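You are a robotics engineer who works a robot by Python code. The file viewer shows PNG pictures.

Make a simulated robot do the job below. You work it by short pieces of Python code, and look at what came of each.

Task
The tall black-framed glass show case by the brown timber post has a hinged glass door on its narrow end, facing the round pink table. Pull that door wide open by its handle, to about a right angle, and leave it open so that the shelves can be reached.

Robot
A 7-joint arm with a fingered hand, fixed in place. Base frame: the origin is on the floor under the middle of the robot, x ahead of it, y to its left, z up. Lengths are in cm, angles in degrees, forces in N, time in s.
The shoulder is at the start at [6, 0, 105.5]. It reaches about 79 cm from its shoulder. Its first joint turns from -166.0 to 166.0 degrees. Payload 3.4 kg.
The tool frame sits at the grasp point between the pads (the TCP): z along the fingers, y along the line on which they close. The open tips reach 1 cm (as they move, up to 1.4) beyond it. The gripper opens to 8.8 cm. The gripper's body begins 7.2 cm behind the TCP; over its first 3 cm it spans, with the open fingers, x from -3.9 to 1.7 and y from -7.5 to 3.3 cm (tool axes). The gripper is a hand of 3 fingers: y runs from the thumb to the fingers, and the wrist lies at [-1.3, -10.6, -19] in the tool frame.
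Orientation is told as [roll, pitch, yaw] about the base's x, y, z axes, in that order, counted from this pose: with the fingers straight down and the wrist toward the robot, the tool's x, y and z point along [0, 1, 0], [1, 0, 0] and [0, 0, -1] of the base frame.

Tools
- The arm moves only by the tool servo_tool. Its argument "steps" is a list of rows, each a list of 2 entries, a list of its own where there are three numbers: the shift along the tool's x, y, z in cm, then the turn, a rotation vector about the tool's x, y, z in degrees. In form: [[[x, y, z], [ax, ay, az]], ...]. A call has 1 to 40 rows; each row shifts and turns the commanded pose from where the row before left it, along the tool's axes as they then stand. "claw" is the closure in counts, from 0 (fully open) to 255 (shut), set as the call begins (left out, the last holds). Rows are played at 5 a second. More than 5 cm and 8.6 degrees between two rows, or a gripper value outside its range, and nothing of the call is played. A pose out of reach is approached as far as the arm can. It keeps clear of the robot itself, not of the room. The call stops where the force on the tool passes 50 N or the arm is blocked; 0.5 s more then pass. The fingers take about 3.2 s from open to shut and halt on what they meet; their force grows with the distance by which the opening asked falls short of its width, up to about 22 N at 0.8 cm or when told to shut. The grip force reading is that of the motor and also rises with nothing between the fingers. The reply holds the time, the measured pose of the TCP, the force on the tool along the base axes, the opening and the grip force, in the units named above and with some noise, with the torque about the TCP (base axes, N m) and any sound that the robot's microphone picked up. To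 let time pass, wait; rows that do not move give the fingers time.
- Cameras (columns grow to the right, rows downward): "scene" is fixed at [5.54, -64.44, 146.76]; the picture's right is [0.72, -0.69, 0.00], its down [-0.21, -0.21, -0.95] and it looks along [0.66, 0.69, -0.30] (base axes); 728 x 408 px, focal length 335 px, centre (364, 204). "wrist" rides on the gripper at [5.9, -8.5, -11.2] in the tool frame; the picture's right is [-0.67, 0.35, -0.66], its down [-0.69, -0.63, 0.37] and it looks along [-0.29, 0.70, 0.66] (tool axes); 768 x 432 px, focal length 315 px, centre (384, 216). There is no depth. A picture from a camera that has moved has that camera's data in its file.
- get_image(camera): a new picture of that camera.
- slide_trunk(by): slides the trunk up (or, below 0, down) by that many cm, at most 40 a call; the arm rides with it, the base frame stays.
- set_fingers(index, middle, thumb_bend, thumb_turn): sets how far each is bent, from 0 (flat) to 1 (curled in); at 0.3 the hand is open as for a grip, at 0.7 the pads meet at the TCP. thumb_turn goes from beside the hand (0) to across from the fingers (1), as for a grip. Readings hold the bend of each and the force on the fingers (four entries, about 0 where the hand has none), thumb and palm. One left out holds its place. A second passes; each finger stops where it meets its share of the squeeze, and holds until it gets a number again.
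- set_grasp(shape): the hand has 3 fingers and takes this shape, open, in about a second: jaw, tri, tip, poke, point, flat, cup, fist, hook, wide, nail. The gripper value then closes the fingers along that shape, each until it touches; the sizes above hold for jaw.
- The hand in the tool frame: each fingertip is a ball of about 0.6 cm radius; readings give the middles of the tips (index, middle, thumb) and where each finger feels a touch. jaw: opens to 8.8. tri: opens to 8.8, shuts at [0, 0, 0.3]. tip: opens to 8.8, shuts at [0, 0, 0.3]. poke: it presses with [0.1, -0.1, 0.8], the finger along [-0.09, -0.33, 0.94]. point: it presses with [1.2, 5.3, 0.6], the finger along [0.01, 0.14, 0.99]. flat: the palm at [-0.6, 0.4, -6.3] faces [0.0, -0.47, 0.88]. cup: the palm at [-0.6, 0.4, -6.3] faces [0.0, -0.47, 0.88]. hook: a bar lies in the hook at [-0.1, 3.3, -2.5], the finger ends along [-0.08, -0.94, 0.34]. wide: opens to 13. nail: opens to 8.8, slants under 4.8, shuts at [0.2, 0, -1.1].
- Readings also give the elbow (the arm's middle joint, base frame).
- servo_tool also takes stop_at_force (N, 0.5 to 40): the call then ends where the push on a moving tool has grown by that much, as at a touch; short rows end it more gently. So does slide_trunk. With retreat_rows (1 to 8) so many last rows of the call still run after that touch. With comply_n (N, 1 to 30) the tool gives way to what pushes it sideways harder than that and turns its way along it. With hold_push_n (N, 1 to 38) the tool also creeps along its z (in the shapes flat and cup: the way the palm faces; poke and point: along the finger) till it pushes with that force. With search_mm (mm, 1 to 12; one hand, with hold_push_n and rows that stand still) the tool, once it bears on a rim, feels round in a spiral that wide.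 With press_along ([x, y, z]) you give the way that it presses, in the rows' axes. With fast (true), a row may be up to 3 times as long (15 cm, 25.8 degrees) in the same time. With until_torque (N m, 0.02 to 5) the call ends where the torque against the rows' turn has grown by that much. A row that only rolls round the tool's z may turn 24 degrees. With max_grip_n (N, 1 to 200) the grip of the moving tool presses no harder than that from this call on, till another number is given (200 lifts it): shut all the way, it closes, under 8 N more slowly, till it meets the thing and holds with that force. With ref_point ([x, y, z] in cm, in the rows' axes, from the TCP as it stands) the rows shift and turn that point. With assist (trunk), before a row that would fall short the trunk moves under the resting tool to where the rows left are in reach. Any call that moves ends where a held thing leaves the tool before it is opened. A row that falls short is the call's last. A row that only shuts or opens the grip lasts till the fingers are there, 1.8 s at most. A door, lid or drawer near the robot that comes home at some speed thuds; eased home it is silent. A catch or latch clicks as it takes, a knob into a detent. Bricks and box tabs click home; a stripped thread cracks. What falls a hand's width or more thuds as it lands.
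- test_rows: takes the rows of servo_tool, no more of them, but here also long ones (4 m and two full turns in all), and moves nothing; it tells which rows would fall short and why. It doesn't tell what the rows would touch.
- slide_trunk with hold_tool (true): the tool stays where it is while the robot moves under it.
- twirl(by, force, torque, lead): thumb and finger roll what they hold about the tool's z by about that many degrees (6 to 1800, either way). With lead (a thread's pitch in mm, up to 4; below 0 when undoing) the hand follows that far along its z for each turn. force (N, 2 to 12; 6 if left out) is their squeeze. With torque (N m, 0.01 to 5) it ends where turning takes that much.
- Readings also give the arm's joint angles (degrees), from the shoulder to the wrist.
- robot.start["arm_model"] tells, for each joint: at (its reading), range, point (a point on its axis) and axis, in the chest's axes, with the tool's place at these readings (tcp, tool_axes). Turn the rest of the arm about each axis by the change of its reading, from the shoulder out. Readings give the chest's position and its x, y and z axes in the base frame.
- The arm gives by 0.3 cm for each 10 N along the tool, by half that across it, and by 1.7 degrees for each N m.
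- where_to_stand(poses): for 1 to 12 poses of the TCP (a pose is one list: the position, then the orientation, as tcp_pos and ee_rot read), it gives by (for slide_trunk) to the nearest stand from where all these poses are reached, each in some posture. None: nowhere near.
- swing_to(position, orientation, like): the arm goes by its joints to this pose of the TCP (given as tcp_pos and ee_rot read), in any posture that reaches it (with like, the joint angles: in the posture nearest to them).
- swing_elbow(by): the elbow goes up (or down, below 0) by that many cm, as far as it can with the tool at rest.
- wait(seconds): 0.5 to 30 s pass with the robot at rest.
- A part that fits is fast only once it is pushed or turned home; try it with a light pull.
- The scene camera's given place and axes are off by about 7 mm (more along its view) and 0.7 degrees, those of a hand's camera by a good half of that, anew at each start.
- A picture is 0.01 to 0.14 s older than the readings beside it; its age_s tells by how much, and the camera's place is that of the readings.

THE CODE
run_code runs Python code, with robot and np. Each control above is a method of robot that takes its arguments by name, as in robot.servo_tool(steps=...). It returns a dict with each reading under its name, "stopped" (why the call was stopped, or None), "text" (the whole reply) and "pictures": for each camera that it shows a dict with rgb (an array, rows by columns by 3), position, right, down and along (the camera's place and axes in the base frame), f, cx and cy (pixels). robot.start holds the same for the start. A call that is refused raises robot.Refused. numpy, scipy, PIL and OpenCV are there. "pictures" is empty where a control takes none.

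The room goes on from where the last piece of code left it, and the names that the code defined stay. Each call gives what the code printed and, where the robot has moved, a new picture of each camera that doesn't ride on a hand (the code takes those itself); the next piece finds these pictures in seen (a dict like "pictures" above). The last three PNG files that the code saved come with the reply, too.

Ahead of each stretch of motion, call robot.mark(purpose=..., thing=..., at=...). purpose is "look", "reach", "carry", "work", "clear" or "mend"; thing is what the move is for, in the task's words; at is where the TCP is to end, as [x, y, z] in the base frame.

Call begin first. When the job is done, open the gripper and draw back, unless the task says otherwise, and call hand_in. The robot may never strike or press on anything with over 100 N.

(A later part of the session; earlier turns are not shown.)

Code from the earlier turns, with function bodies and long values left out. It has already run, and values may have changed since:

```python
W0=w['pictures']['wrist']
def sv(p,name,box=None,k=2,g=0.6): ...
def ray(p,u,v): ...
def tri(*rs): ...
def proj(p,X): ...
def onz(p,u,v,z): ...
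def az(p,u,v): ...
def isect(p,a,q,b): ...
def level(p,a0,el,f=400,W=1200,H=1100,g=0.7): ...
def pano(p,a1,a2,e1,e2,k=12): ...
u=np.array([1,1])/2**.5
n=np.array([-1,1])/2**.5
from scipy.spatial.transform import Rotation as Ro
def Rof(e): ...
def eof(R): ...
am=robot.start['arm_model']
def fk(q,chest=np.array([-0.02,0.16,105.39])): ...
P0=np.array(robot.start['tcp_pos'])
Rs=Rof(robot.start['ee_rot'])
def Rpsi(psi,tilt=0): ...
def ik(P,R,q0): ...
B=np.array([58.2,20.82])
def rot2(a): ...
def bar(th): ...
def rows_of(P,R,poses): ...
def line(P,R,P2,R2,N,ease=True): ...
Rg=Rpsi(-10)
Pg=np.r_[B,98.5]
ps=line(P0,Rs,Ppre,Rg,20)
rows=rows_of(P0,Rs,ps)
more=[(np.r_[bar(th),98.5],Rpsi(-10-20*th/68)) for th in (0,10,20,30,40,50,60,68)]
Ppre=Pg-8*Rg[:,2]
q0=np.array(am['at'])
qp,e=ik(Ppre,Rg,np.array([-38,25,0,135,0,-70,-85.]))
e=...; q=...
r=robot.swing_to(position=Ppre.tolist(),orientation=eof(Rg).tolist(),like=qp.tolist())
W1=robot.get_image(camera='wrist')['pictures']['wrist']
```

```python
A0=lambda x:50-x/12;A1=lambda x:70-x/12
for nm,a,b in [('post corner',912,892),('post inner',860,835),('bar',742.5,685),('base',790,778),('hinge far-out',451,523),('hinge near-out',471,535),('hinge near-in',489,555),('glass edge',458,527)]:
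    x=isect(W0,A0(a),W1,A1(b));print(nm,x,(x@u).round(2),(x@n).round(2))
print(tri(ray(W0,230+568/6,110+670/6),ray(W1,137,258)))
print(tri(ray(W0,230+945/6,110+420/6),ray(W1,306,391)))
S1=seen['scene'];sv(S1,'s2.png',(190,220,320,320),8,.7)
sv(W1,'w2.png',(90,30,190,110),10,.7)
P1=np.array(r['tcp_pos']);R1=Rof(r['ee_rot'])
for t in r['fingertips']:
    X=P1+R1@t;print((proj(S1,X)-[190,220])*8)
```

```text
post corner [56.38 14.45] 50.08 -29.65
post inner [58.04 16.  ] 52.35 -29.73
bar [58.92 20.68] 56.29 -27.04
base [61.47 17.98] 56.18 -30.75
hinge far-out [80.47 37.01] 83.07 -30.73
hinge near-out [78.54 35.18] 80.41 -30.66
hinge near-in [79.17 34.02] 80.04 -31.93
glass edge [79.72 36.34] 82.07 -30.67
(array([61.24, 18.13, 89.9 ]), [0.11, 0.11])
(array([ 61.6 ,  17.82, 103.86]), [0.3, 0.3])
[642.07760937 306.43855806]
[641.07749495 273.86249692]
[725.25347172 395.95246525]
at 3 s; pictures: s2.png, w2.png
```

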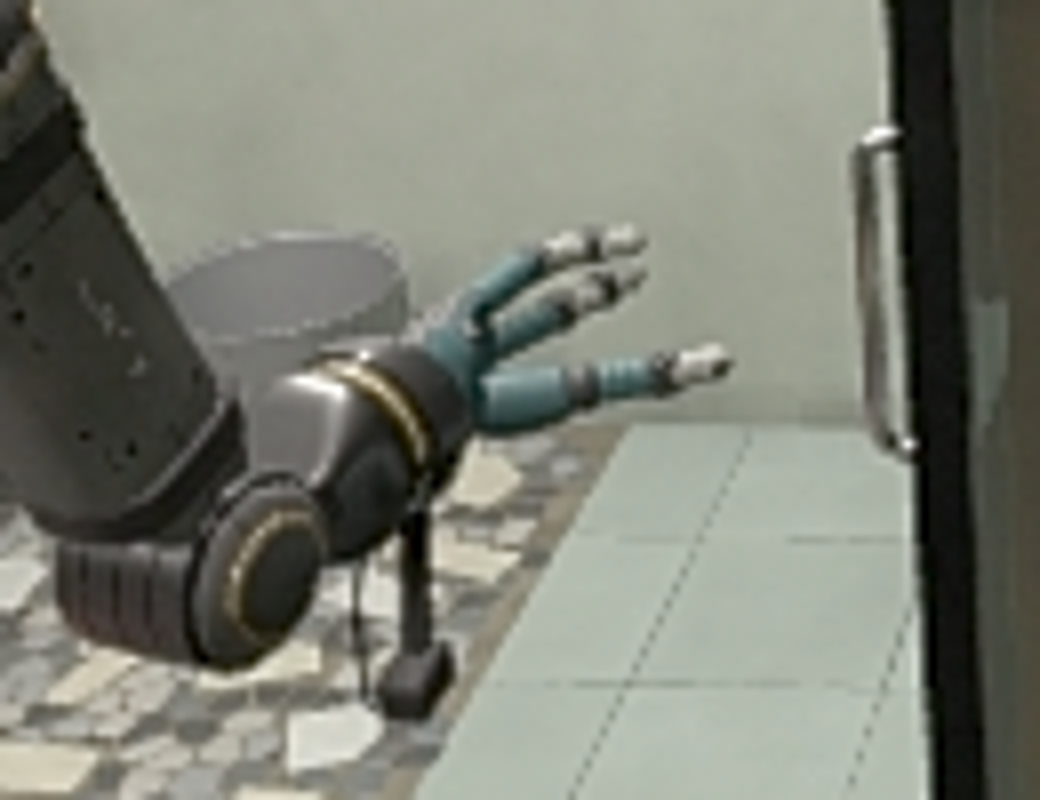

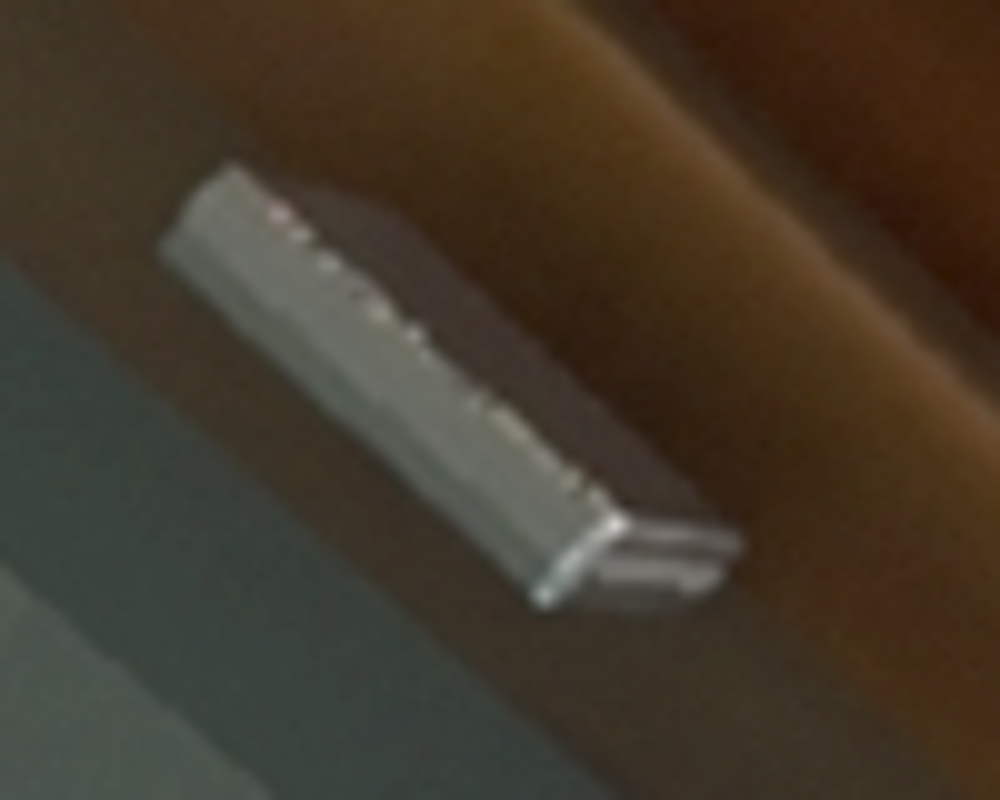

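```python
B=np.array([58.8,20.65]);H=np.array([80.1,36.3])
def cur(r): return np.array(r['tcp_pos']),Rof(r['ee_rot'])
Pg=np.r_[B,98.2]+0.4*Rg[:,2]
robot.mark(purpose='reach',thing='handle of the glass door',at=Pg.tolist())
P,R=cur(r)
r=robot.servo_tool(steps=rows_of(P,R,line(P,R,Pg,Rg,11)),claw=150)
print(r['text'])
W2=robot.get_image(camera='wrist')['pictures']['wrist'];sv(W2,'w.png',g=.8)
sv(pano(W2,70,-30,45,-35),'p.png',k=1,g=.75)
```

```text
t: 5.8
tcp_pos: [59.2, 20.63, 98.27]
ee_rot: [-90.2, -0.1, 79.9]
ft_force: [-0.3, -0.4, -0.2]
moment: [-0.04, -0.03, -0.05]
grip_width: 3.59
finger_force: 0.0
shape: jaw
bend: [0.53, 0.53, 0.54, 1.0]
finger forces: [0.1, 0.0, 0.1, 0.0, 0.0, 0.1]
fingertips: [[0.47, 2.38, 0.29], [-0.96, 2.41, 0.33], [0.07, -2.53, 0.31]]
joint angles: [-30.0, 34.6, -8.5, 117.2, -4.4, -62.0, -83.1]
elbow: [21.47, 8.08, 124.86]
joints allow a turn about the tool's z of: [360.0, -250.0]
trunk travel left (down, up): [-52.8, 6.2]
chest position: [0.03, 0.17, 105.4]
chest axes: [[1.0, 0.0, 0.0001], [0.0, 1.0, -0.0009], [-0.0001, 0.0009, 1.0]]
at 6 s; pictures: scene, w.png, p.png
```

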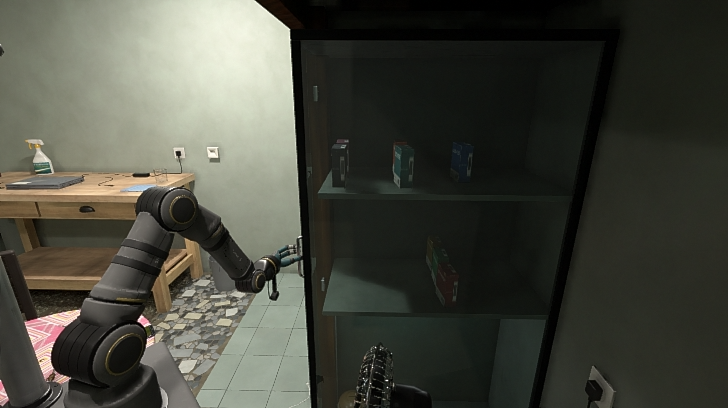

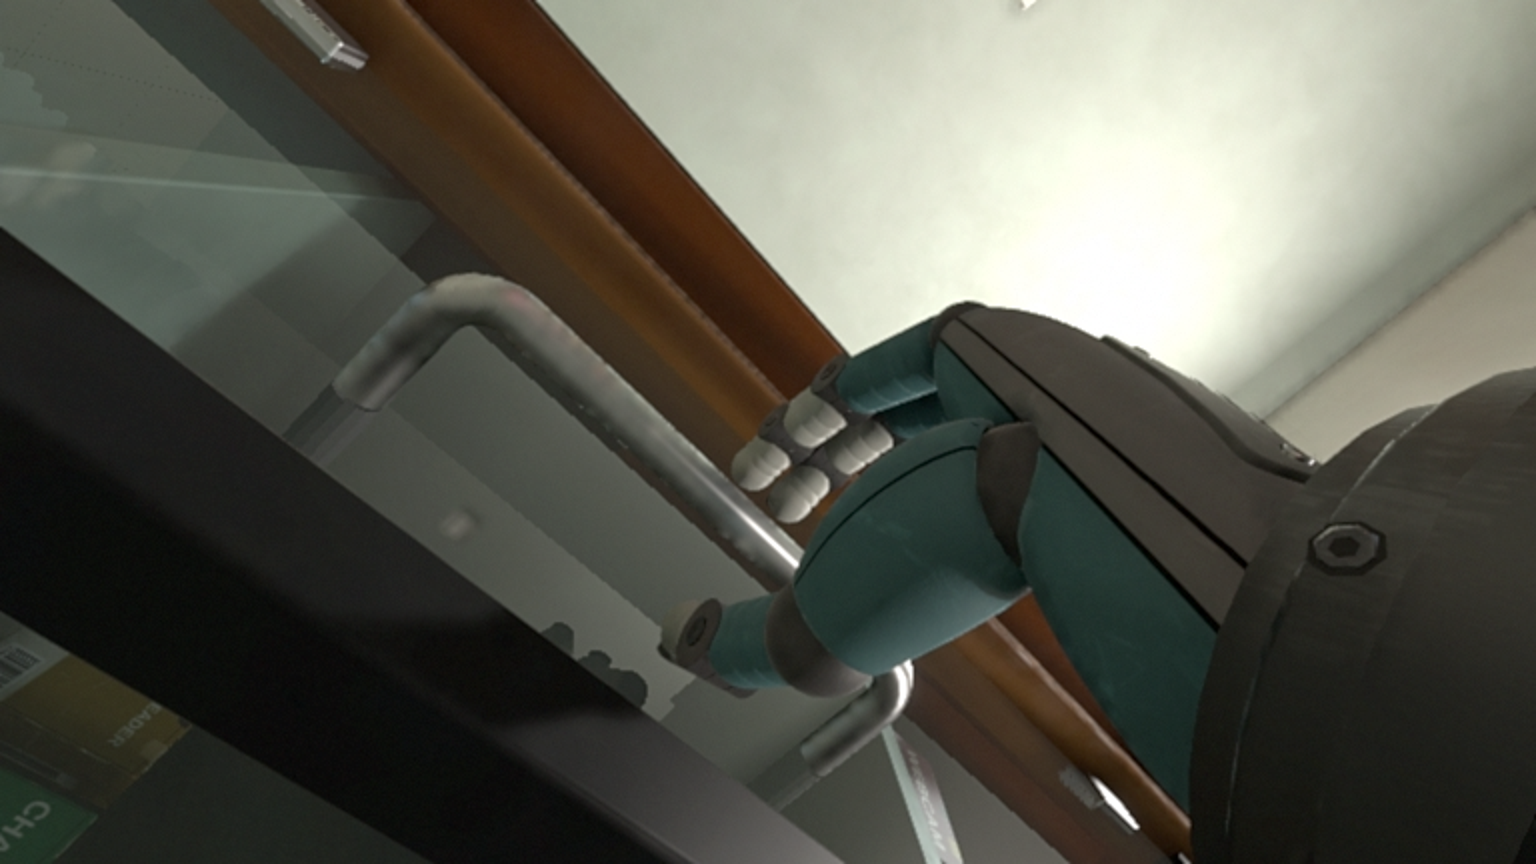

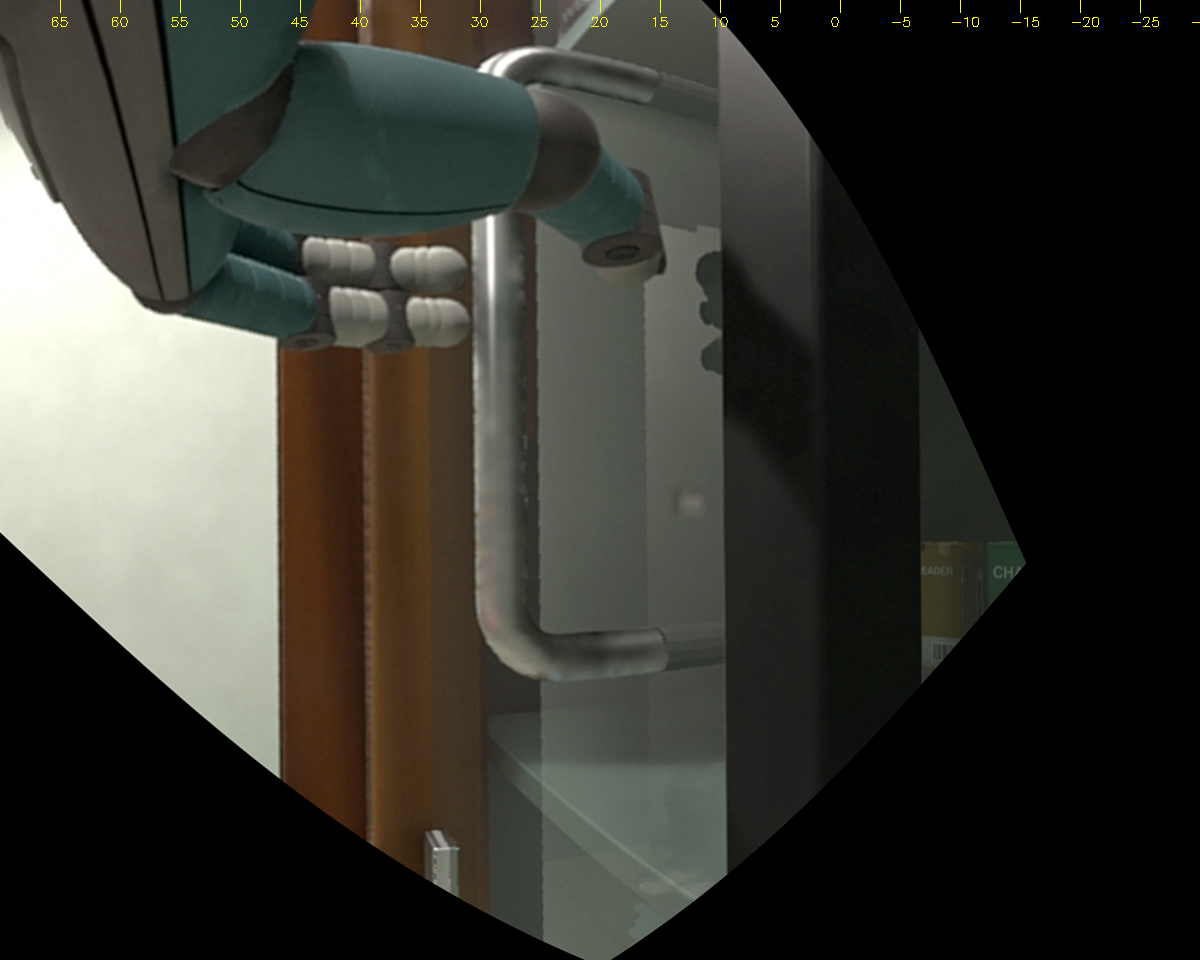

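```python
P,R=cur(r)
for t in r['fingertips']:
    X=P+R@t;print(proj(W2,X)*2)
def isn(*pa):
    A=np.zeros((2,2));b=np.zeros(2)
    for p,a in pa:
        m=np.array([-np.sin(np.radians(a)),np.cos(np.radians(a))]);M=np.outer(m,m);A+=M;b+=M@p['position'][:2]
    return np.linalg.solve(A,b)
for nm,a,b,c in [('post corner',912,892,817),('post inner',860,835,724),('bar',742.5,685,500),('base',790,778,663),('hinge far-out',451,523,424),('hinge near-out',471,535,434),('hinge near-in',489,555,458)]:
    x=isn((W0,A0(a)),(W1,A1(b)),(W2,A1(c)));print(nm,x.round(2),isect(W0,A0(a),W2,A1(c)),isect(W1,A1(b),W2,A1(c)),(x@u).round(2),(x@n).round(2),(R.T@(np.r_[x,P[2]]-P)).round(2))
```

```text
[767.13213143 468.02347072]
[802.00364275 503.21097142]
[697.75678125 636.5139226 ]
post corner [56.34 14.47] [56.32 14.48] [56.1  14.47] 50.07 -29.61 [-0.02 -6.57 -1.74]
post inner [57.94 16.02] [57.92 16.04] [57.65 15.99] 52.3 -29.64 [-0.01 -4.75 -0.43]
bar [58.95 20.68] [58.96 20.67] [59.  20.7] 56.31 -27.07 [-0.    0.   -0.25]
base [61.44 17.99] [61.44 17.99] [61.37 17.97] 56.16 -30.73 [ 0.01 -2.21  2.67]
hinge far-out [79.77 36.81] [79.67 36.83] [78.53 36.05] 82.44 -30.38 [ 0.09 19.54 17.42]
hinge near-out [78.17 35.08] [78.11 35.09] [77.49 34.68] 80.08 -30.47 [ 0.09 17.55 16.14]
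hinge near-in [78.82 33.94] [78.77 33.96] [78.15 33.57] 79.74 -31.74 [ 0.09 16.55 16.98]
at 6 s; pictures: none, as the robot has not moved
```

```python
B=np.array([58.95,20.68]);H=81.6*u-30.9*n
def show(r): print({k:r.get(k) for k in r if k not in('text','pictures','chest axes','chest position','trunk travel left (down, up)')})
r=robot.servo_tool(steps=[[[0,0,0],[0,0,0]]],claw=255);print(r['text'])
def psi_of(th): return -10-17*th/64
def grip_pose(th,off=0.25):
    R=Rpsi(psi_of(th));return np.r_[bar(th),98.25]+off*R[:,2],R
if 0.4<r['grip_width']<1.4:
    robot.mark(purpose='work',thing='glass door, pulled open by its handle',at=grip_pose(62)[0].tolist())
    P,R=grip_pose(0)
    r=robot.servo_tool(steps=rows_of(P,R,[grip_pose(t) for t in (0.6,1.3,2.1,3,4,5,6,7,8,9,10,11,12)]),stop_at_force=30)
    print(r['text'])
W3=robot.get_image(camera='wrist')['pictures']['wrist']
sv(pano(W3,70,-30,45,-35),'p.png',k=1,g=.75)
```

```text
t: 8.1
tcp_pos: [59.32, 20.49, 98.19]
ee_rot: [-90.1, -0.2, 80.0]
ft_force: [1.8, -1.2, 0.1]
mean force: [0.61, 0.21, 0.0]
moment: [0.03, 0.02, 0.03]
grip_width: 0.0
finger_force: 22.0
shape: jaw
bend: [0.7, 0.73, 0.69, 1.0]
finger forces: [18.3, 2.9, 0.0, 0.0, 21.9, 0.0]
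fingertips: [[0.41, 0.22, 0.3], [-0.87, -0.03, 0.03], [0.02, -0.59, 0.24]]
touch: [[0.6, 0.42, -0.95], [-0.72, 0.0, -0.3], [0.11, -0.56, -0.62]]
joint angles: [-29.9, 34.6, -8.5, 117.0, -4.6, -62.0, -82.9]
elbow: [21.47, 8.08, 124.86]
joints allow a turn about the tool's z of: [360.0, -250.0]
trunk travel left (down, up): [-52.8, 6.2]
chest position: [-0.05, 0.04, 105.41]
chest axes: [[1.0, -0.0001, -0.0001], [0.0001, 1.0, -0.0007], [0.0001, 0.0007, 1.0]]
at 8 s; pictures: scene, p.png
```

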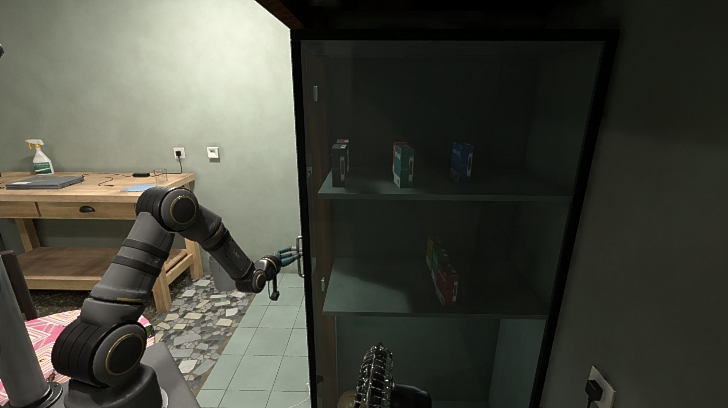

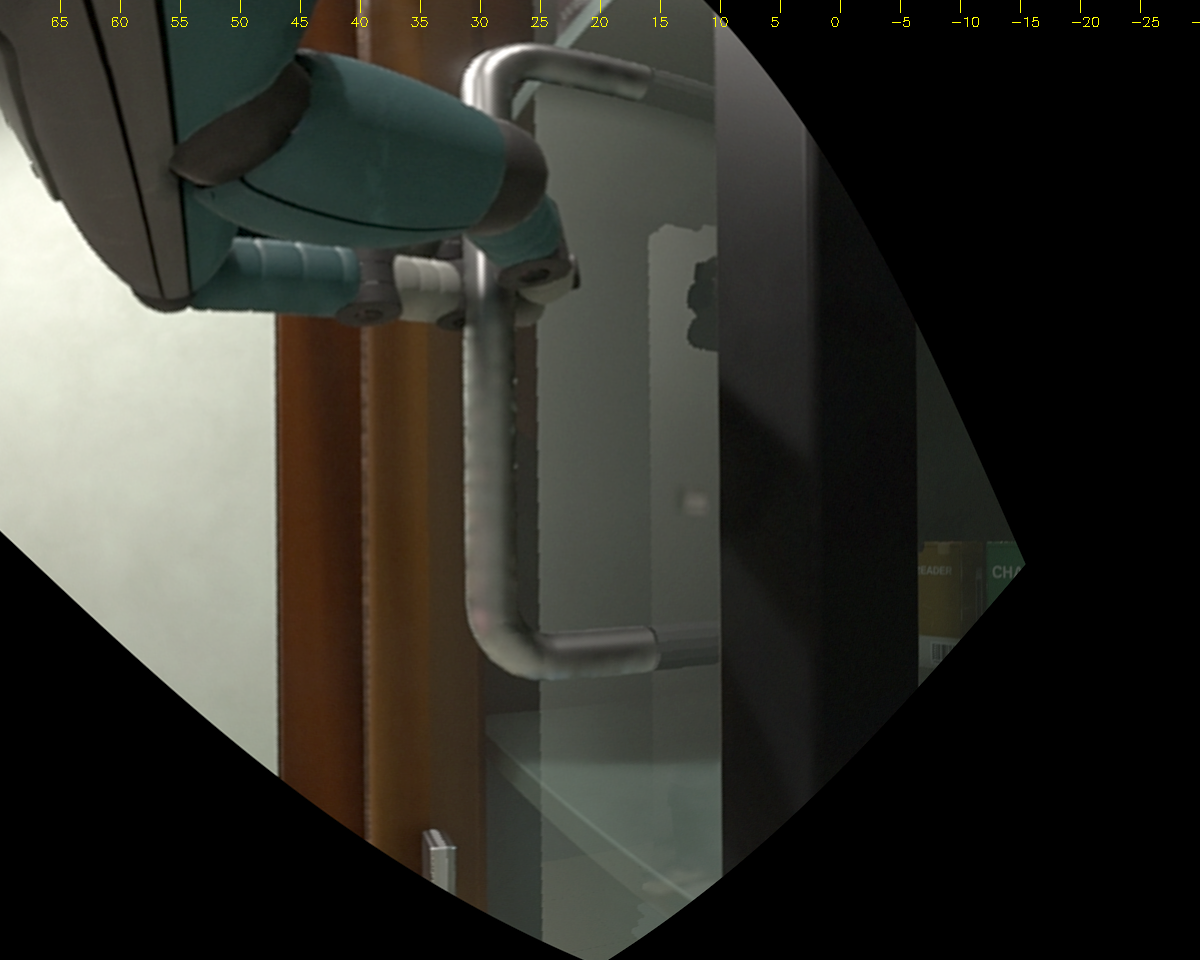

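```python
P,R=cur(r)
Bv=B.copy();bt=np.array([0,-0.07,-0.78])
B=(P+R@bt)[:2];H=H+(B-Bv);print(B,H)
def grip_pose(th):
    R=Rpsi(psi_of(th));return np.r_[bar(th),98.2]-R@bt,R
log=[r]
robot.mark(purpose='work',thing='glass door, pulled open by its handle',at=grip_pose(62)[0].tolist())
P,R=grip_pose(0)
r=robot.servo_tool(steps=rows_of(P,R,[grip_pose(t) for t in (0.6,1.3,2.1,3,4,5,6,7,8,9,10,11,12)]),stop_at_force=30)
log.append(r)
print(r['text']);print(grip_pose(12)[0])
W4=robot.get_image(camera='wrist')['pictures']['wrist']
sv(pano(W4,70,-30,45,-35),'p.png',k=1,g=.75)
```

```text
[58.53969665 20.55651393] [79.13920953 35.72682774]
t: 11.2
tcp_pos: [56.7, 25.08, 98.24]
ee_rot: [-89.9, -0.2, 77.0]
ft_force: [0.9, -1.6, -0.2]
moment: [0.08, 0.0, -0.04]
grip_width: 0.0
finger_force: 21.7
shape: jaw
bend: [0.7, 0.73, 0.69, 1.0]
finger forces: [20.4, 4.1, 0.1, 0.0, 21.8, 0.1]
fingertips: [[0.41, 0.22, 0.3], [-0.94, -0.09, 0.01], [0.02, -0.59, 0.24]]
touch: [[0.6, 0.33, -1.06], [-0.98, -0.05, -0.37], [0.09, -0.54, -0.55]]
joint angles: [-37.1, 34.1, -5.0, 117.3, 10.2, -61.2, -92.0]
elbow: [20.08, 10.42, 124.86]
joints allow a turn about the tool's z of: [360.0, -50.0]
trunk travel left (down, up): [-52.8, 6.2]
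chest position: [-0.06, 0.05, 105.41]
chest axes: [[1.0, 0.0, -0.0001], [0.0, 1.0, -0.0008], [0.0001, 0.0008, 1.0]]
[56.61115991 25.06110725 98.2       ]
at 11 s; pictures: scene, p.png
```

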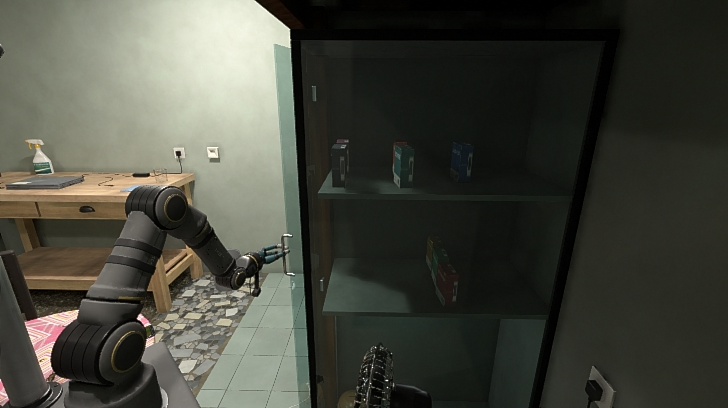

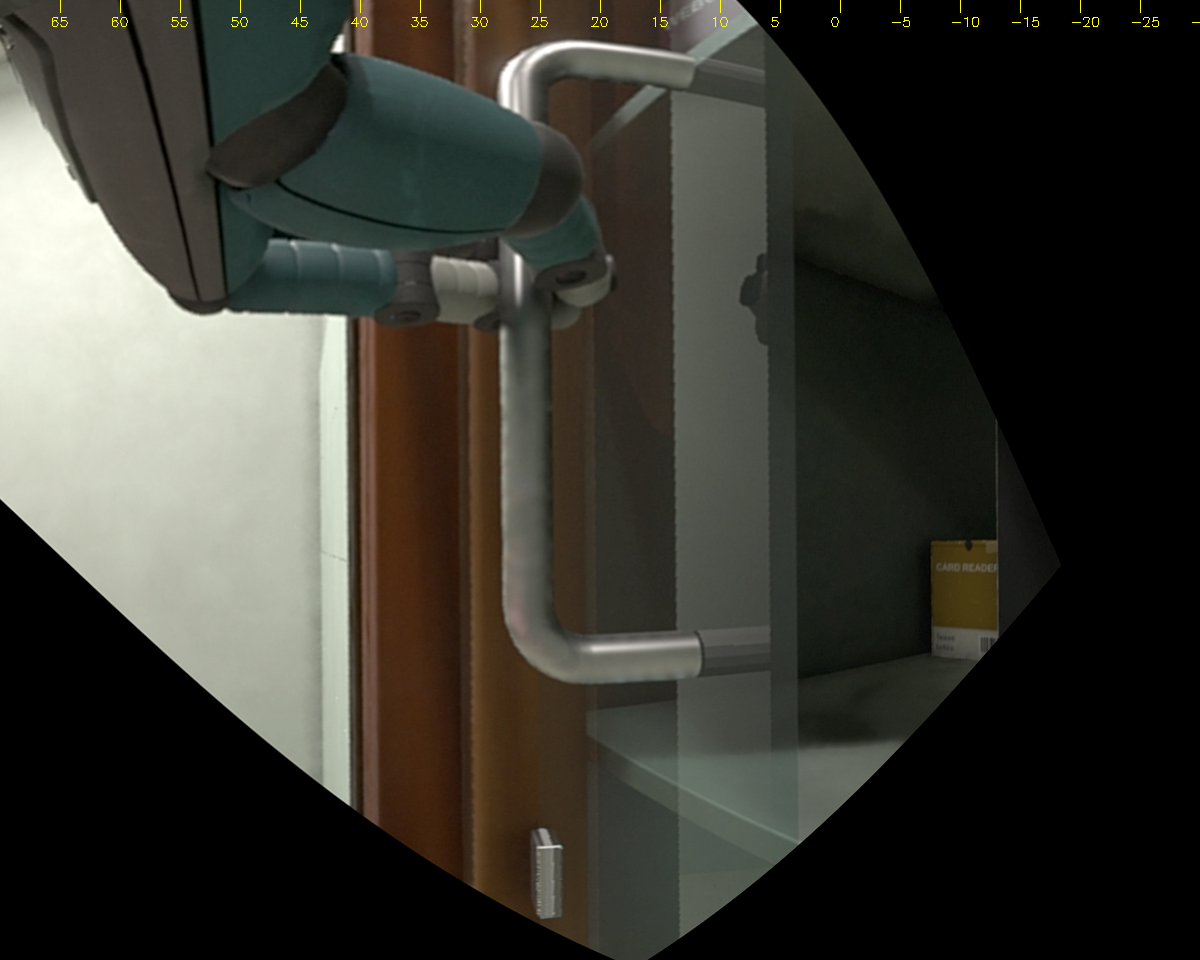

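```python
P,R=grip_pose(12)
r=robot.servo_tool(steps=rows_of(P,R,[grip_pose(t) for t in np.arange(14,42.1,2)]),stop_at_force=12)
log.append(r)
print(r['text']);print(grip_pose(42)[0])
W5=robot.get_image(camera='wrist')['pictures']['wrist']
sv(pano(W5,60,-40,45,-35),'p.png',k=1,g=.75)
def axes(th): return rot2(-th)@(-u),rot2(-th)@n   # radial (to free edge), outward normal
e_r,e_t=axes(42);F=np.array(r['ft_force'][:2]);print('radial',F@e_r,'tang',F@e_t)
```

```text
t: 17.0
tcp_pos: [54.57, 37.79, 98.22]
ee_rot: [-89.7, -0.1, 68.7]
ft_force: [6.3, -3.2, 0.3]
moment: [0.08, -0.05, -0.08]
grip_width: 0.0
finger_force: 22.3
shape: jaw
bend: [0.7, 0.73, 0.69, 1.0]
finger forces: [14.6, 4.1, 0.0, 0.0, 20.2, 0.0]
fingertips: [[0.41, 0.22, 0.3], [-0.98, -0.07, 0.05], [0.04, -0.43, 0.06]]
touch: [[0.54, 0.41, -1.02], [-0.8, -0.04, -0.32], [0.05, -0.45, -0.6]]
joint angles: [-51.1, 46.4, 1.4, 92.9, 44.0, -58.7, -117.4]
elbow: [19.29, 16.58, 120.98]
joints allow a turn about the tool's z of: [90.0, -30.0]
trunk travel left (down, up): [-52.8, 6.2]
chest position: [-0.0, 0.05, 105.41]
chest axes: [[1.0, -0.0001, -0.0006], [0.0001, 1.0, -0.0009], [0.0006, 0.0009, 1.0]]
[54.43255846 38.02062226 98.2       ]
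radial -6.123891008976395 tang -3.5253310355451823
at 17 s; pictures: scene, p.png
```

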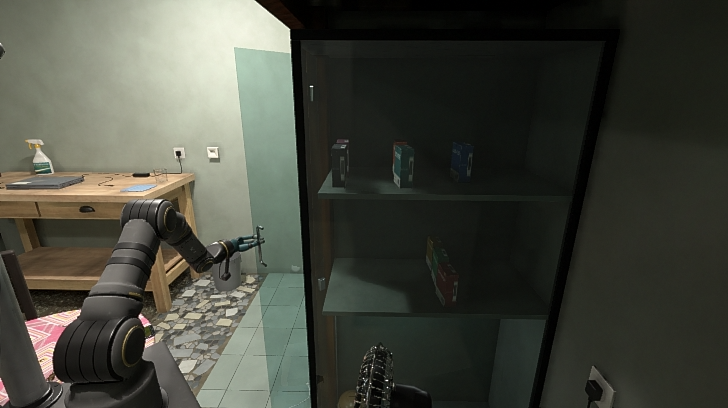

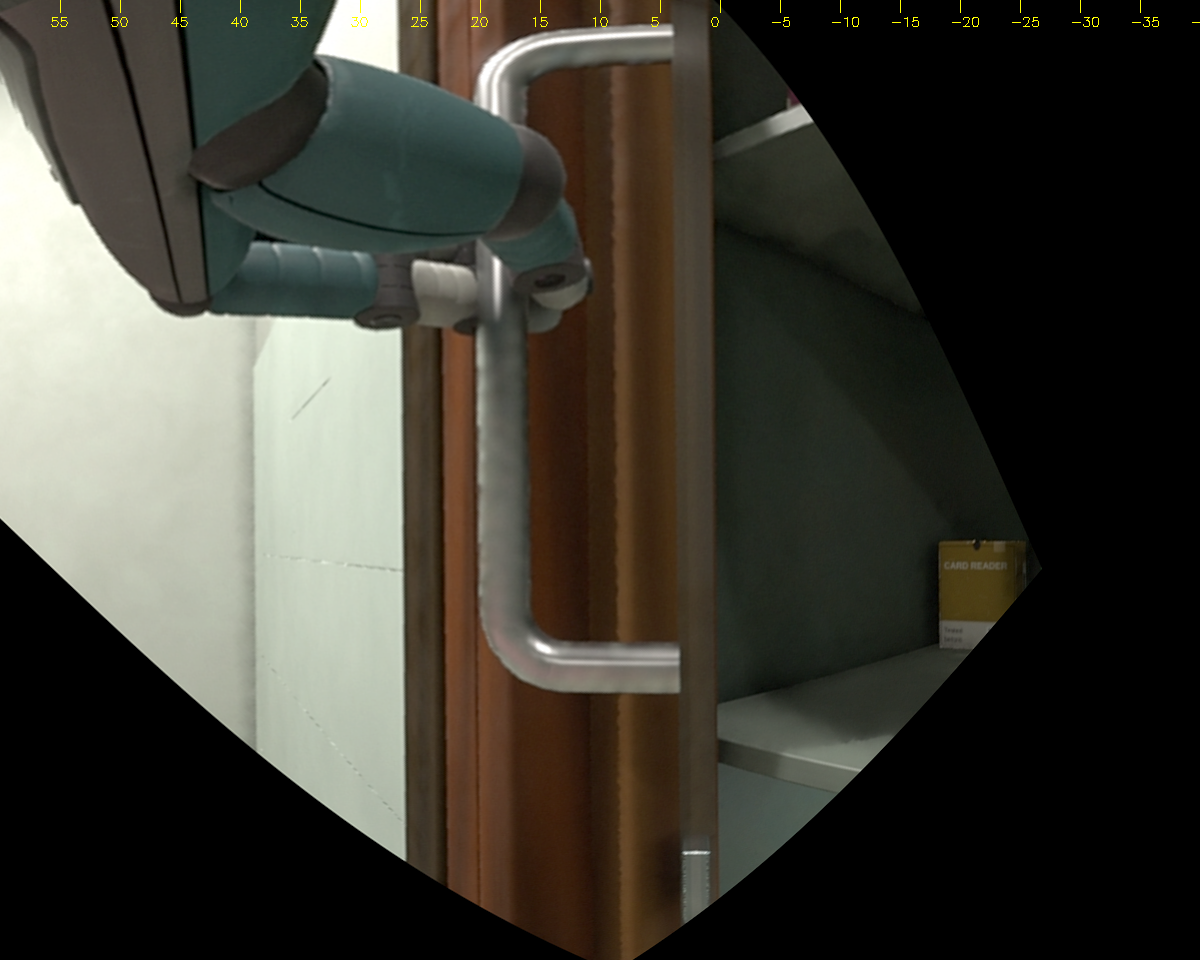

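```python
S5=seen['scene']
sv(S5,'s2.png',(200,180,340,300),8,.8)
A5=lambda x:60-x/12
print('cam',W4['position'],W5['position'])
# bars (mechanical)
bs=[(cur(x)[0]+cur(x)[1]@bt)[:2] for x in log];print(bs)
for W,b,a in [(W3,bs[0],A1(491)),(W4,bs[1],A1(527)),(W5,bs[2],A5(504))]:
    d=b-W['position'][:2];print('bar az pred',np.degrees(np.arctan2(d[1],d[0])),'seen',a)
# hinge block
print(isn((W0,A0(451)),(W1,A1(523)),(W2,A1(424)),(W4,A1(531)),(W5,A5(686))))
d=H-W5['position'][:2];print('H az',np.degrees(np.arctan2(d[1],d[0])),A5(696))
for dH in [(0,0),(-.3,-.3),(0,-.3),(-.5,-.5),(-.3,-.5)]:
    print(dH,[round(float(np.linalg.norm(b-H-dH)),2) for b in bs])
print('scene az: edge',az(S5,234,50),az(S5,241,140),'bar',az(S5,258.5,236),az(S5,260.5,258))
for a in (az(S5,234,50),az(S5,241,140)):
    E=isect(W5,A5(680),S5,a-.3);print(E,(E-bs[2])@e_r,(E-bs[2])@e_t)
print(isect(W5,A5(504),S5,az(S5,260.5,258)-.3))
er,et=axes(12)
for nm,x in(('base',701),('edge',769)):
    a=np.radians(A1(x)+1.0);d=np.array([np.cos(a),np.sin(a)]);o=W4['position'][:2]
    for so in(3.4,3.6):
        t=(-so-(o-bs[1])@et)/(d@et);print(nm,so,(o+d*t-bs[1])@er)
```

```text
cam [44.05 19.35 92.37] [41.11 33.99 92.43]
[array([58.53969665, 20.55651393]), array([55.92424496, 25.18725144]), array([53.81786067, 38.00810715])]
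bar az pred 29.234838672407506 seen 29.083333333333336
bar az pred 26.178236304257204 seen 26.083333333333336
bar az pred 17.546469064796593 seen 18.0
[78.59311434 36.13012184]
H az 2.6149319871761256 2.0
(0, 0) [25.58, 25.5, 25.42]
(-0.3, -0.3) [25.16, 25.1, 25.15]
(0, -0.3) [25.41, 25.37, 25.45]
(-0.5, -0.5) [24.88, 24.83, 24.98]
(-0.3, -0.5) [25.05, 25.02, 25.18]
scene az: edge 65.81 66.19 bar 65.02 65.06
[50.63 34.54] 3.364998519206249 -3.296514491449065
[49.82 34.5 ] 4.175981880607174 -3.294067548282463
[53.9  38.15]
base 3.4 -0.21868610615869802
base 3.6 -0.7559914552350858
edge 3.4 2.981905427767986
edge 3.6 2.573353868292609
at 17 s; pictures: s2.png
```

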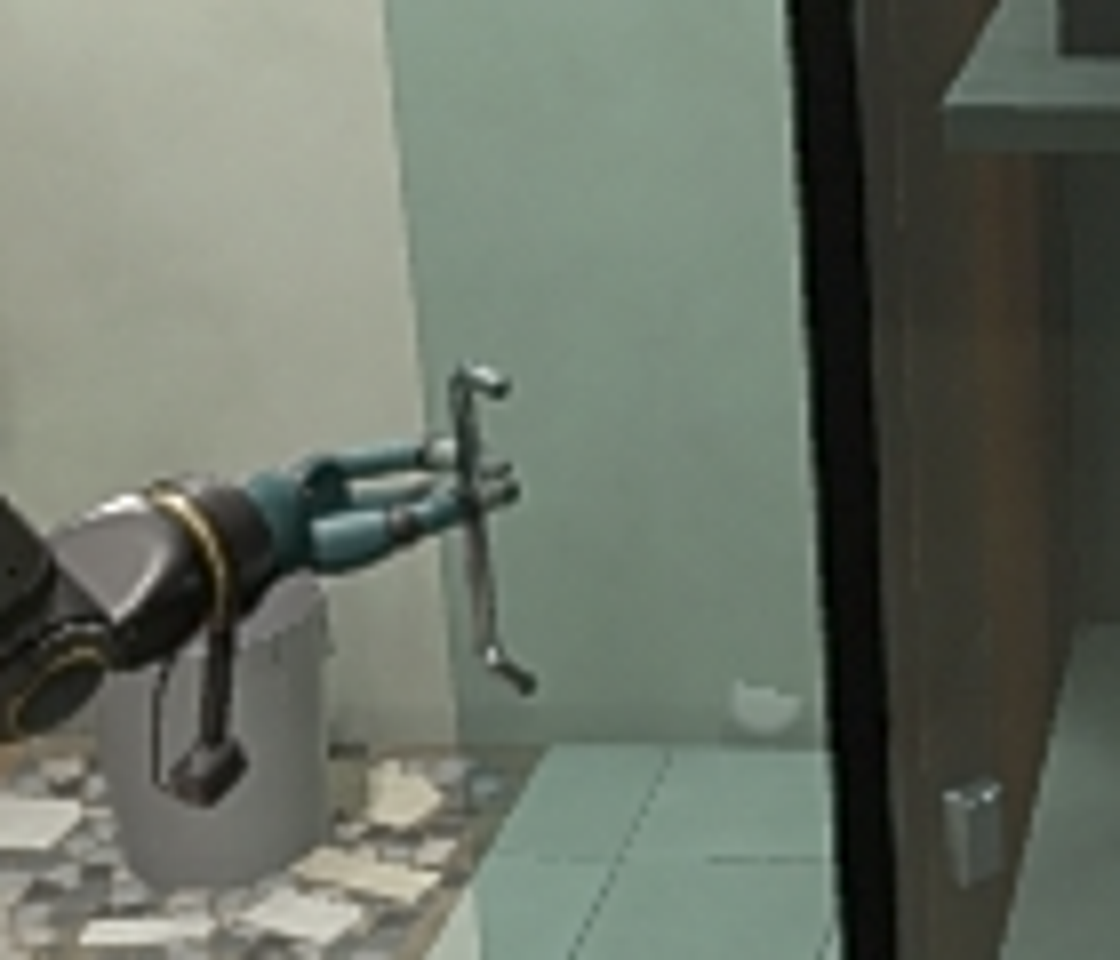

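```python
Pc,Rc=grip_pose(42)
H=np.array([78.8,35.35])
def psi_of(th): return -21.16-(th-42)*(9.7/20)
ps=[grip_pose(t) for t in np.arange(44,62.1,2)]
rows=rows_of(Pc,Rc,ps)
t=robot.test_rows(steps=rows)['text'];print(t)
if t.startswith('every'):
    robot.mark(purpose='work',thing='glass door, pulled open by its handle',at=ps[-1][0].tolist())
    r=robot.servo_tool(steps=rows,stop_at_force=12);log.append(r);Pc,Rc=ps[-1]
    print(r['text']);print(Pc)
    W6=robot.get_image(camera='wrist')['pictures']['wrist']
    sv(pano(W6,50,-50,45,-35),'p.png',k=1,g=.75)
    e_r,e_t=axes(62);F=np.array(r['ft_force'][:2]);print('radial',F@e_r,'tang',F@e_t)
```

```text
every row is in reach
fingertips at the last pose, as now bent (base frame): [[57.2, 46.0, 97.7], [56.8, 45.9, 99.1], [56.7, 45.5, 98.2]]
t: 21.1
tcp_pos: [57.06, 45.88, 98.22]
ee_rot: [-90.0, 0.1, 59.1]
ft_force: [3.4, -4.7, -0.1]
moment: [0.08, -0.04, -0.08]
grip_width: 0.0
finger_force: 22.0
shape: jaw
bend: [0.7, 0.73, 0.7, 1.0]
finger forces: [14.1, 0.1, 0.1, 0.1, 21.3, 0.1]
fingertips: [[0.41, 0.22, 0.3], [-0.79, -0.18, -0.01], [-0.06, -0.45, 0.23]]
touch: [[0.57, 0.4, -0.99], -, [-0.06, -0.42, -0.53]]
joint angles: [-55.3, 70.9, 5.8, 46.5, 65.4, -58.3, -147.5]
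elbow: [20.5, 21.31, 110.74]
joints allow a turn about the tool's z of: [30.0, -10.0]
trunk travel left (down, up): [-52.8, 6.2]
chest position: [-0.04, 0.08, 105.41]
chest axes: [[1.0, 0.0, -0.0002], [0.0, 1.0, -0.0011], [0.0002, 0.0011, 1.0]]
[56.93196686 45.95365985 98.2       ]
radial -4.625583182471183 tang -3.500568556968962
at 21 s; pictures: scene, p.png
```

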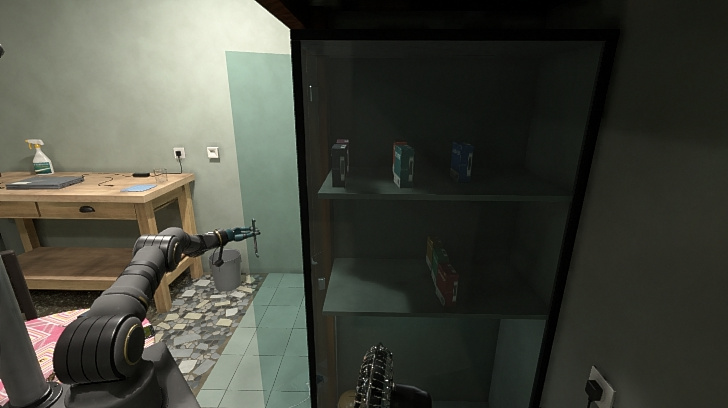

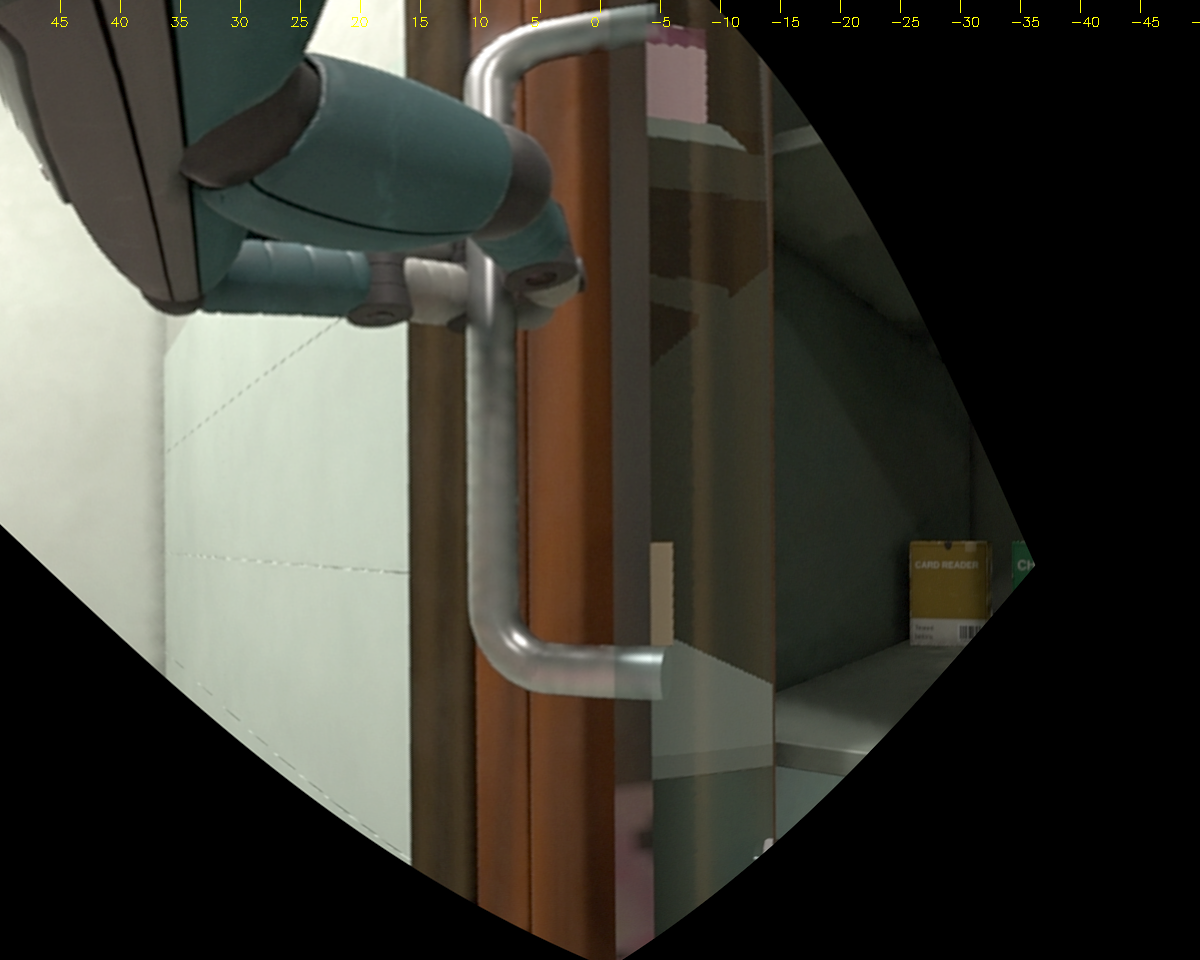

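```python
bs=[(cur(x)[0]+cur(x)[1]@bt)[:2] for x in log];print(bs)
for Hh in [(78.8,35.35),(78.6,35.25),(78.5,35.2),(78.6,35.4)]: print(Hh,[round(float(np.linalg.norm(b-Hh)),2) for b in bs])
print(isect(W5,A5(696),W6,50-770/12))
H=np.array([78.65,35.3]);b62=bs[-1]
def bar(th): return H+rot2(62-th)@(b62-H)
def axes(th):
    a=np.radians(224.1-th);return np.array([np.cos(a),np.sin(a)]),np.array([np.sin(a),-np.cos(a)])
er,et=axes(62);o=W6['position'][:2]
for nm,x in(('base',657),('edge',613)):
    a=np.radians(50-x/12);d=np.array([np.cos(a),np.sin(a)])
    for aa in ((0,) if nm=='base' else (3.2,3.5,3.8)):
        t=(aa-(o-b62)@er)/(d@er);print(nm,aa,(o+d*t-b62)@et)
TH=np.array([0,-2.53,.31]);FI=np.array([0,2.39,.31])
def dpose(th,phi,pt,a,b,z):
    er,et=axes(th);R=Rpsi(phi-45.9-th);return np.r_[bar(th)+a*er+b*et,z]-R@pt,R
def hand(s): # s=0 shut .. 1 claw 150
    th0=np.array([[-3.3,-8.3,1.2],[-3.06,-3.9,.85],[-1.25,-1,.75],[-.6,.25,.7]]);th1=np.array([[-3.3,-8.3,1.2],[-3.7,-3.9,.85],[-3,-1.05,.75],[-2.53,.31,.7]])
    f0=np.array([[-3.3,-9,1.1],[2.6,-6.1,.9],[2.15,-2,.65],[1.04,-.6,.6],[.22,.3,.6]]);f1=np.array([[-3.3,-9,1.1],[2.6,-6.1,.9],[4.07,-2.3,.65],[3,-.7,.6],[2.39,.31,.6]])
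    out=[]
    for c in (th0+(th1-th0)*s,f0+(f1-f0)*s):
        out.append(np.vstack([np.linspace(c[i],c[i+1],12) for i in range(len(c)-1)]))
    return out
def clear(th,P,R,s):
    er,et=axes(th);res=[]
    for c in hand(s):
        X=P[:2]+np.outer(c[:,0],R[:2,1])+np.outer(c[:,1],R[:2,2])-bar(th);a=X@er;b=X@et
        res+=[(np.hypot(a,b)-.5-c[:,2]).min(),(np.hypot(np.maximum(a-3.6,0),np.maximum(abs(b+3.6)-.28,0))-c[:,2]).min()]
    return np.round(res,2)
P,R=cur(r);X=(P+R@TH)[:2]-b62;print('thumb ref now',X@er,X@et,clear(62,P,R,0))
way=[(77,-.45,-2.45),(77,-.4,-2.25),(77,-.35,-2.1),(77,-.25,-1.95),(77,0,-1.8),(77,.4,-1.7),(77,1.1,-1.65),(78,2,-1.6),(80,3,-1.6),(83,4,-1.8),(86,4.8,-2.4),(90,5.2,-3.4),(94,5.1,-4.5),(98,4.5,-5.5),(102,3.5,-6),(105,2.4,-6.25),(108,1.3,-6.3),(110,.3,-6.3),(111.5,-.6,-6.25),(112,-1.2,-6.2),(112,-1.5,-6.15)]
ps=[dpose(62,f,TH,a,b,98.2+1.2*np.clip((i-5)/12,0,1)) for i,(f,a,b) in enumerate(way)]
for i,(P2,R2) in enumerate(ps):
    X=(P2+R2@FI)[:2]-b62;print(i,P2.round(1),clear(62,P2,R2,min(1,(i+1)/6.5)),clear(62,P2,R2,min(1,(i+3)/6.5)),(X@er).round(2),(X@et).round(2))
push=[dpose(th,112+(th-62)*13/26,FI,.35,-1.05,99.4) for th in np.arange(62,90.1,2)]
q=np.array(r['joint angles'])
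for th,(P2,R2) in zip(np.arange(62,90.1,2),push):
    q,e=ik(P2,R2,q);print(th,clear(th,P2,R2,1),q.round(0),round(e,2))
print(robot.test_rows(steps=rows_of(Pc,Rc,ps+push))['text'])
```

```text
[array([58.53969665, 20.55651393]), array([55.92424496, 25.18725144]), array([53.81786067, 38.00810715]), array([56.35476154, 46.22049772])]
(78.8, 35.35) [25.09, 25.03, 25.12, 24.94]
(78.6, 35.25) [24.87, 24.81, 24.94, 24.8]
(78.5, 35.2) [24.76, 24.7, 24.84, 24.74]
(78.6, 35.4) [24.95, 24.87, 24.92, 24.74]
[78.89 35.31]
base 0 -3.050813136394756
edge 3.2 -3.192911565458019
edge 3.5 -3.283582135115626
edge 3.8 -3.3742527047732254
thumb ref now -0.5086846197751067 -2.6421433578432527 [-0.28  0.26 -0.16  2.76]
0 [57.1 46.1 98.2] [-0.22  0.37  0.14  3.28] [0.31 0.19 0.67 3.93] -1.56 2.34
1 [57.1 46.3 98.2] [-0.16  0.49  0.49  3.8 ] [0.38 0.31 1.07 4.45] -1.51 2.54
2 [57.1 46.4 98.2] [-0.05  0.55  0.86  4.28] [0.5  0.36 1.48 4.66] -1.46 2.69
3 [57.  46.6 98.2] [0.06 0.63 1.24 4.75] [0.62 0.42 1.89 4.83] -1.36 2.84
4 [56.8 46.8 98.2] [0.17 0.7  1.6  5.12] [0.6  0.52 2.09 5.12] -1.11 2.99
5 [56.5 47.1 98.2] [0.4  0.71 1.91 5.5 ] [0.55 0.63 2.07 5.5 ] -0.71 3.09
6 [55.8 47.3 98.3] [0.78 0.72 2.04 5.86] [0.78 0.72 2.04 5.86] -0.01 3.14
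7 [55.  47.7 98.4] [1.36 0.78 2.26 5.93] [1.36 0.78 2.26 5.93] 0.98 3.21
8 [53.9 48.  98.5] [2.2  0.87 2.79 5.97] [2.2  0.87 2.79 5.97] 2.15 3.25
9 [52.8 48.2 98.6] [3.19 0.87 3.49 5.8 ] [3.19 0.87 3.49 5.8 ] 3.4 3.08
10 [51.7 47.9 98.7] [4.17 0.81 4.01 5.29] [4.17 0.81 4.01 5.29] 4.46 2.51
11 [50.8 47.1 98.8] [5.01 0.9  4.32 4.5 ] [5.01 0.9  4.32 4.5 ] 5.2 1.52
12 [50.4 46.  98.9] [5.6  0.92 4.36 3.56] [5.6  0.92 4.36 3.56] 5.44 0.41
13 [50.5 44.9 99. ] [5.91 1.15 4.12 2.52] [5.91 1.15 4.12 2.52] 5.18 -0.63
14 [51.1 44.1 99.1] [5.75 1.42 3.58 1.72] [5.75 1.42 3.58 1.72] 4.52 -1.19
15 [52.  43.6 99.2] [5.49 1.67 2.87 1.22] [5.49 1.67 2.87 1.22] 3.67 -1.5
16 [52.9 43.2 99.3] [5.23 1.72 2.15 1.1 ] [5.23 1.72 2.15 1.1 ] 2.82 -1.62
17 [53.7 42.8 99.4] [5.11 1.72 1.5  1.04] [5.11 1.72 1.5  1.04] 1.98 -1.68
18 [54.5 42.6 99.4] [5.08 1.67 0.96 1.05] [5.08 1.67 0.96 1.05] 1.2 -1.67
19 [55.1 42.5 99.4] [5.12 1.62 0.66 0.97] [5.12 1.62 0.66 0.97] 0.64 -1.64
20 [55.4 42.4 99.4] [5.13 1.57 0.52 0.79] [5.13 1.57 0.52 0.79] 0.34 -1.59
62.0 [4.61 1.03 0.01 1.16] [ -33.   46.   15.   93.    3.  -49. -103.] 0.0
64.0 [4.6  1.   0.01 1.09] [ -34.   47.   15.   91.    6.  -48. -105.] 0.0
66.0 [4.59 0.96 0.01 1.03] [ -36.   49.   14.   88.    8.  -47. -106.] 0.0
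68.0 [4.57 0.93 0.01 0.96] [ -37.   50.   14.   85.   11.  -46. -109.] 0.0
70.0 [4.56 0.89 0.01 0.89] [ -38.   52.   14.   81.   13.  -45. -111.] 0.0
72.0 [4.55 0.85 0.01 0.83] [ -39.   54.   14.   78.   16.  -44. -113.] 0.0
74.0 [4.54 0.81 0.01 0.76] [ -40.   56.   13.   74.   19.  -43. -115.] 0.0
76.0 [4.53 0.77 0.01 0.7 ] [ -41.   58.   13.   70.   21.  -42. -118.] 0.0
78.0 [4.51 0.73 0.01 0.64] [ -43.   60.   13.   65.   24.  -41. -120.] 0.0
80.0 [4.5  0.69 0.01 0.57] [ -44.   63.   13.   60.   27.  -39. -124.] 0.0
82.0 [4.49 0.64 0.01 0.51] [ -45.   66.   13.   55.   31.  -38. -127.] 0.0
84.0 [4.48 0.6  0.01 0.44] [ -45.   69.   13.   49.   34.  -36. -131.] 0.0
86.0 [4.46 0.55 0.01 0.38] [ -46.   73.   13.   41.   38.  -35. -137.] 0.0
88.0 [4.45 0.5  0.01 0.31] [ -48.   79.   15.   30.   44.  -32. -145.] 0.0
90.0 [4.44 0.45 0.01 0.25] [ -49.   88.   18.   14.   51.  -28. -157.] 0.46
would fall short: row 36 (row 36: the arm is stretched; short by 0.4 cm and 0.0 degrees; no clear posture reaches the last pose from here; with assist the robot looks for a place from which the rows are in reach)
fingertips at the last pose, as now bent (base frame): [[62.6, 52.8, 98.9], [62.2, 52.5, 100.2], [62.4, 52.1, 99.4]]
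at 21 s; pictures: scene
```

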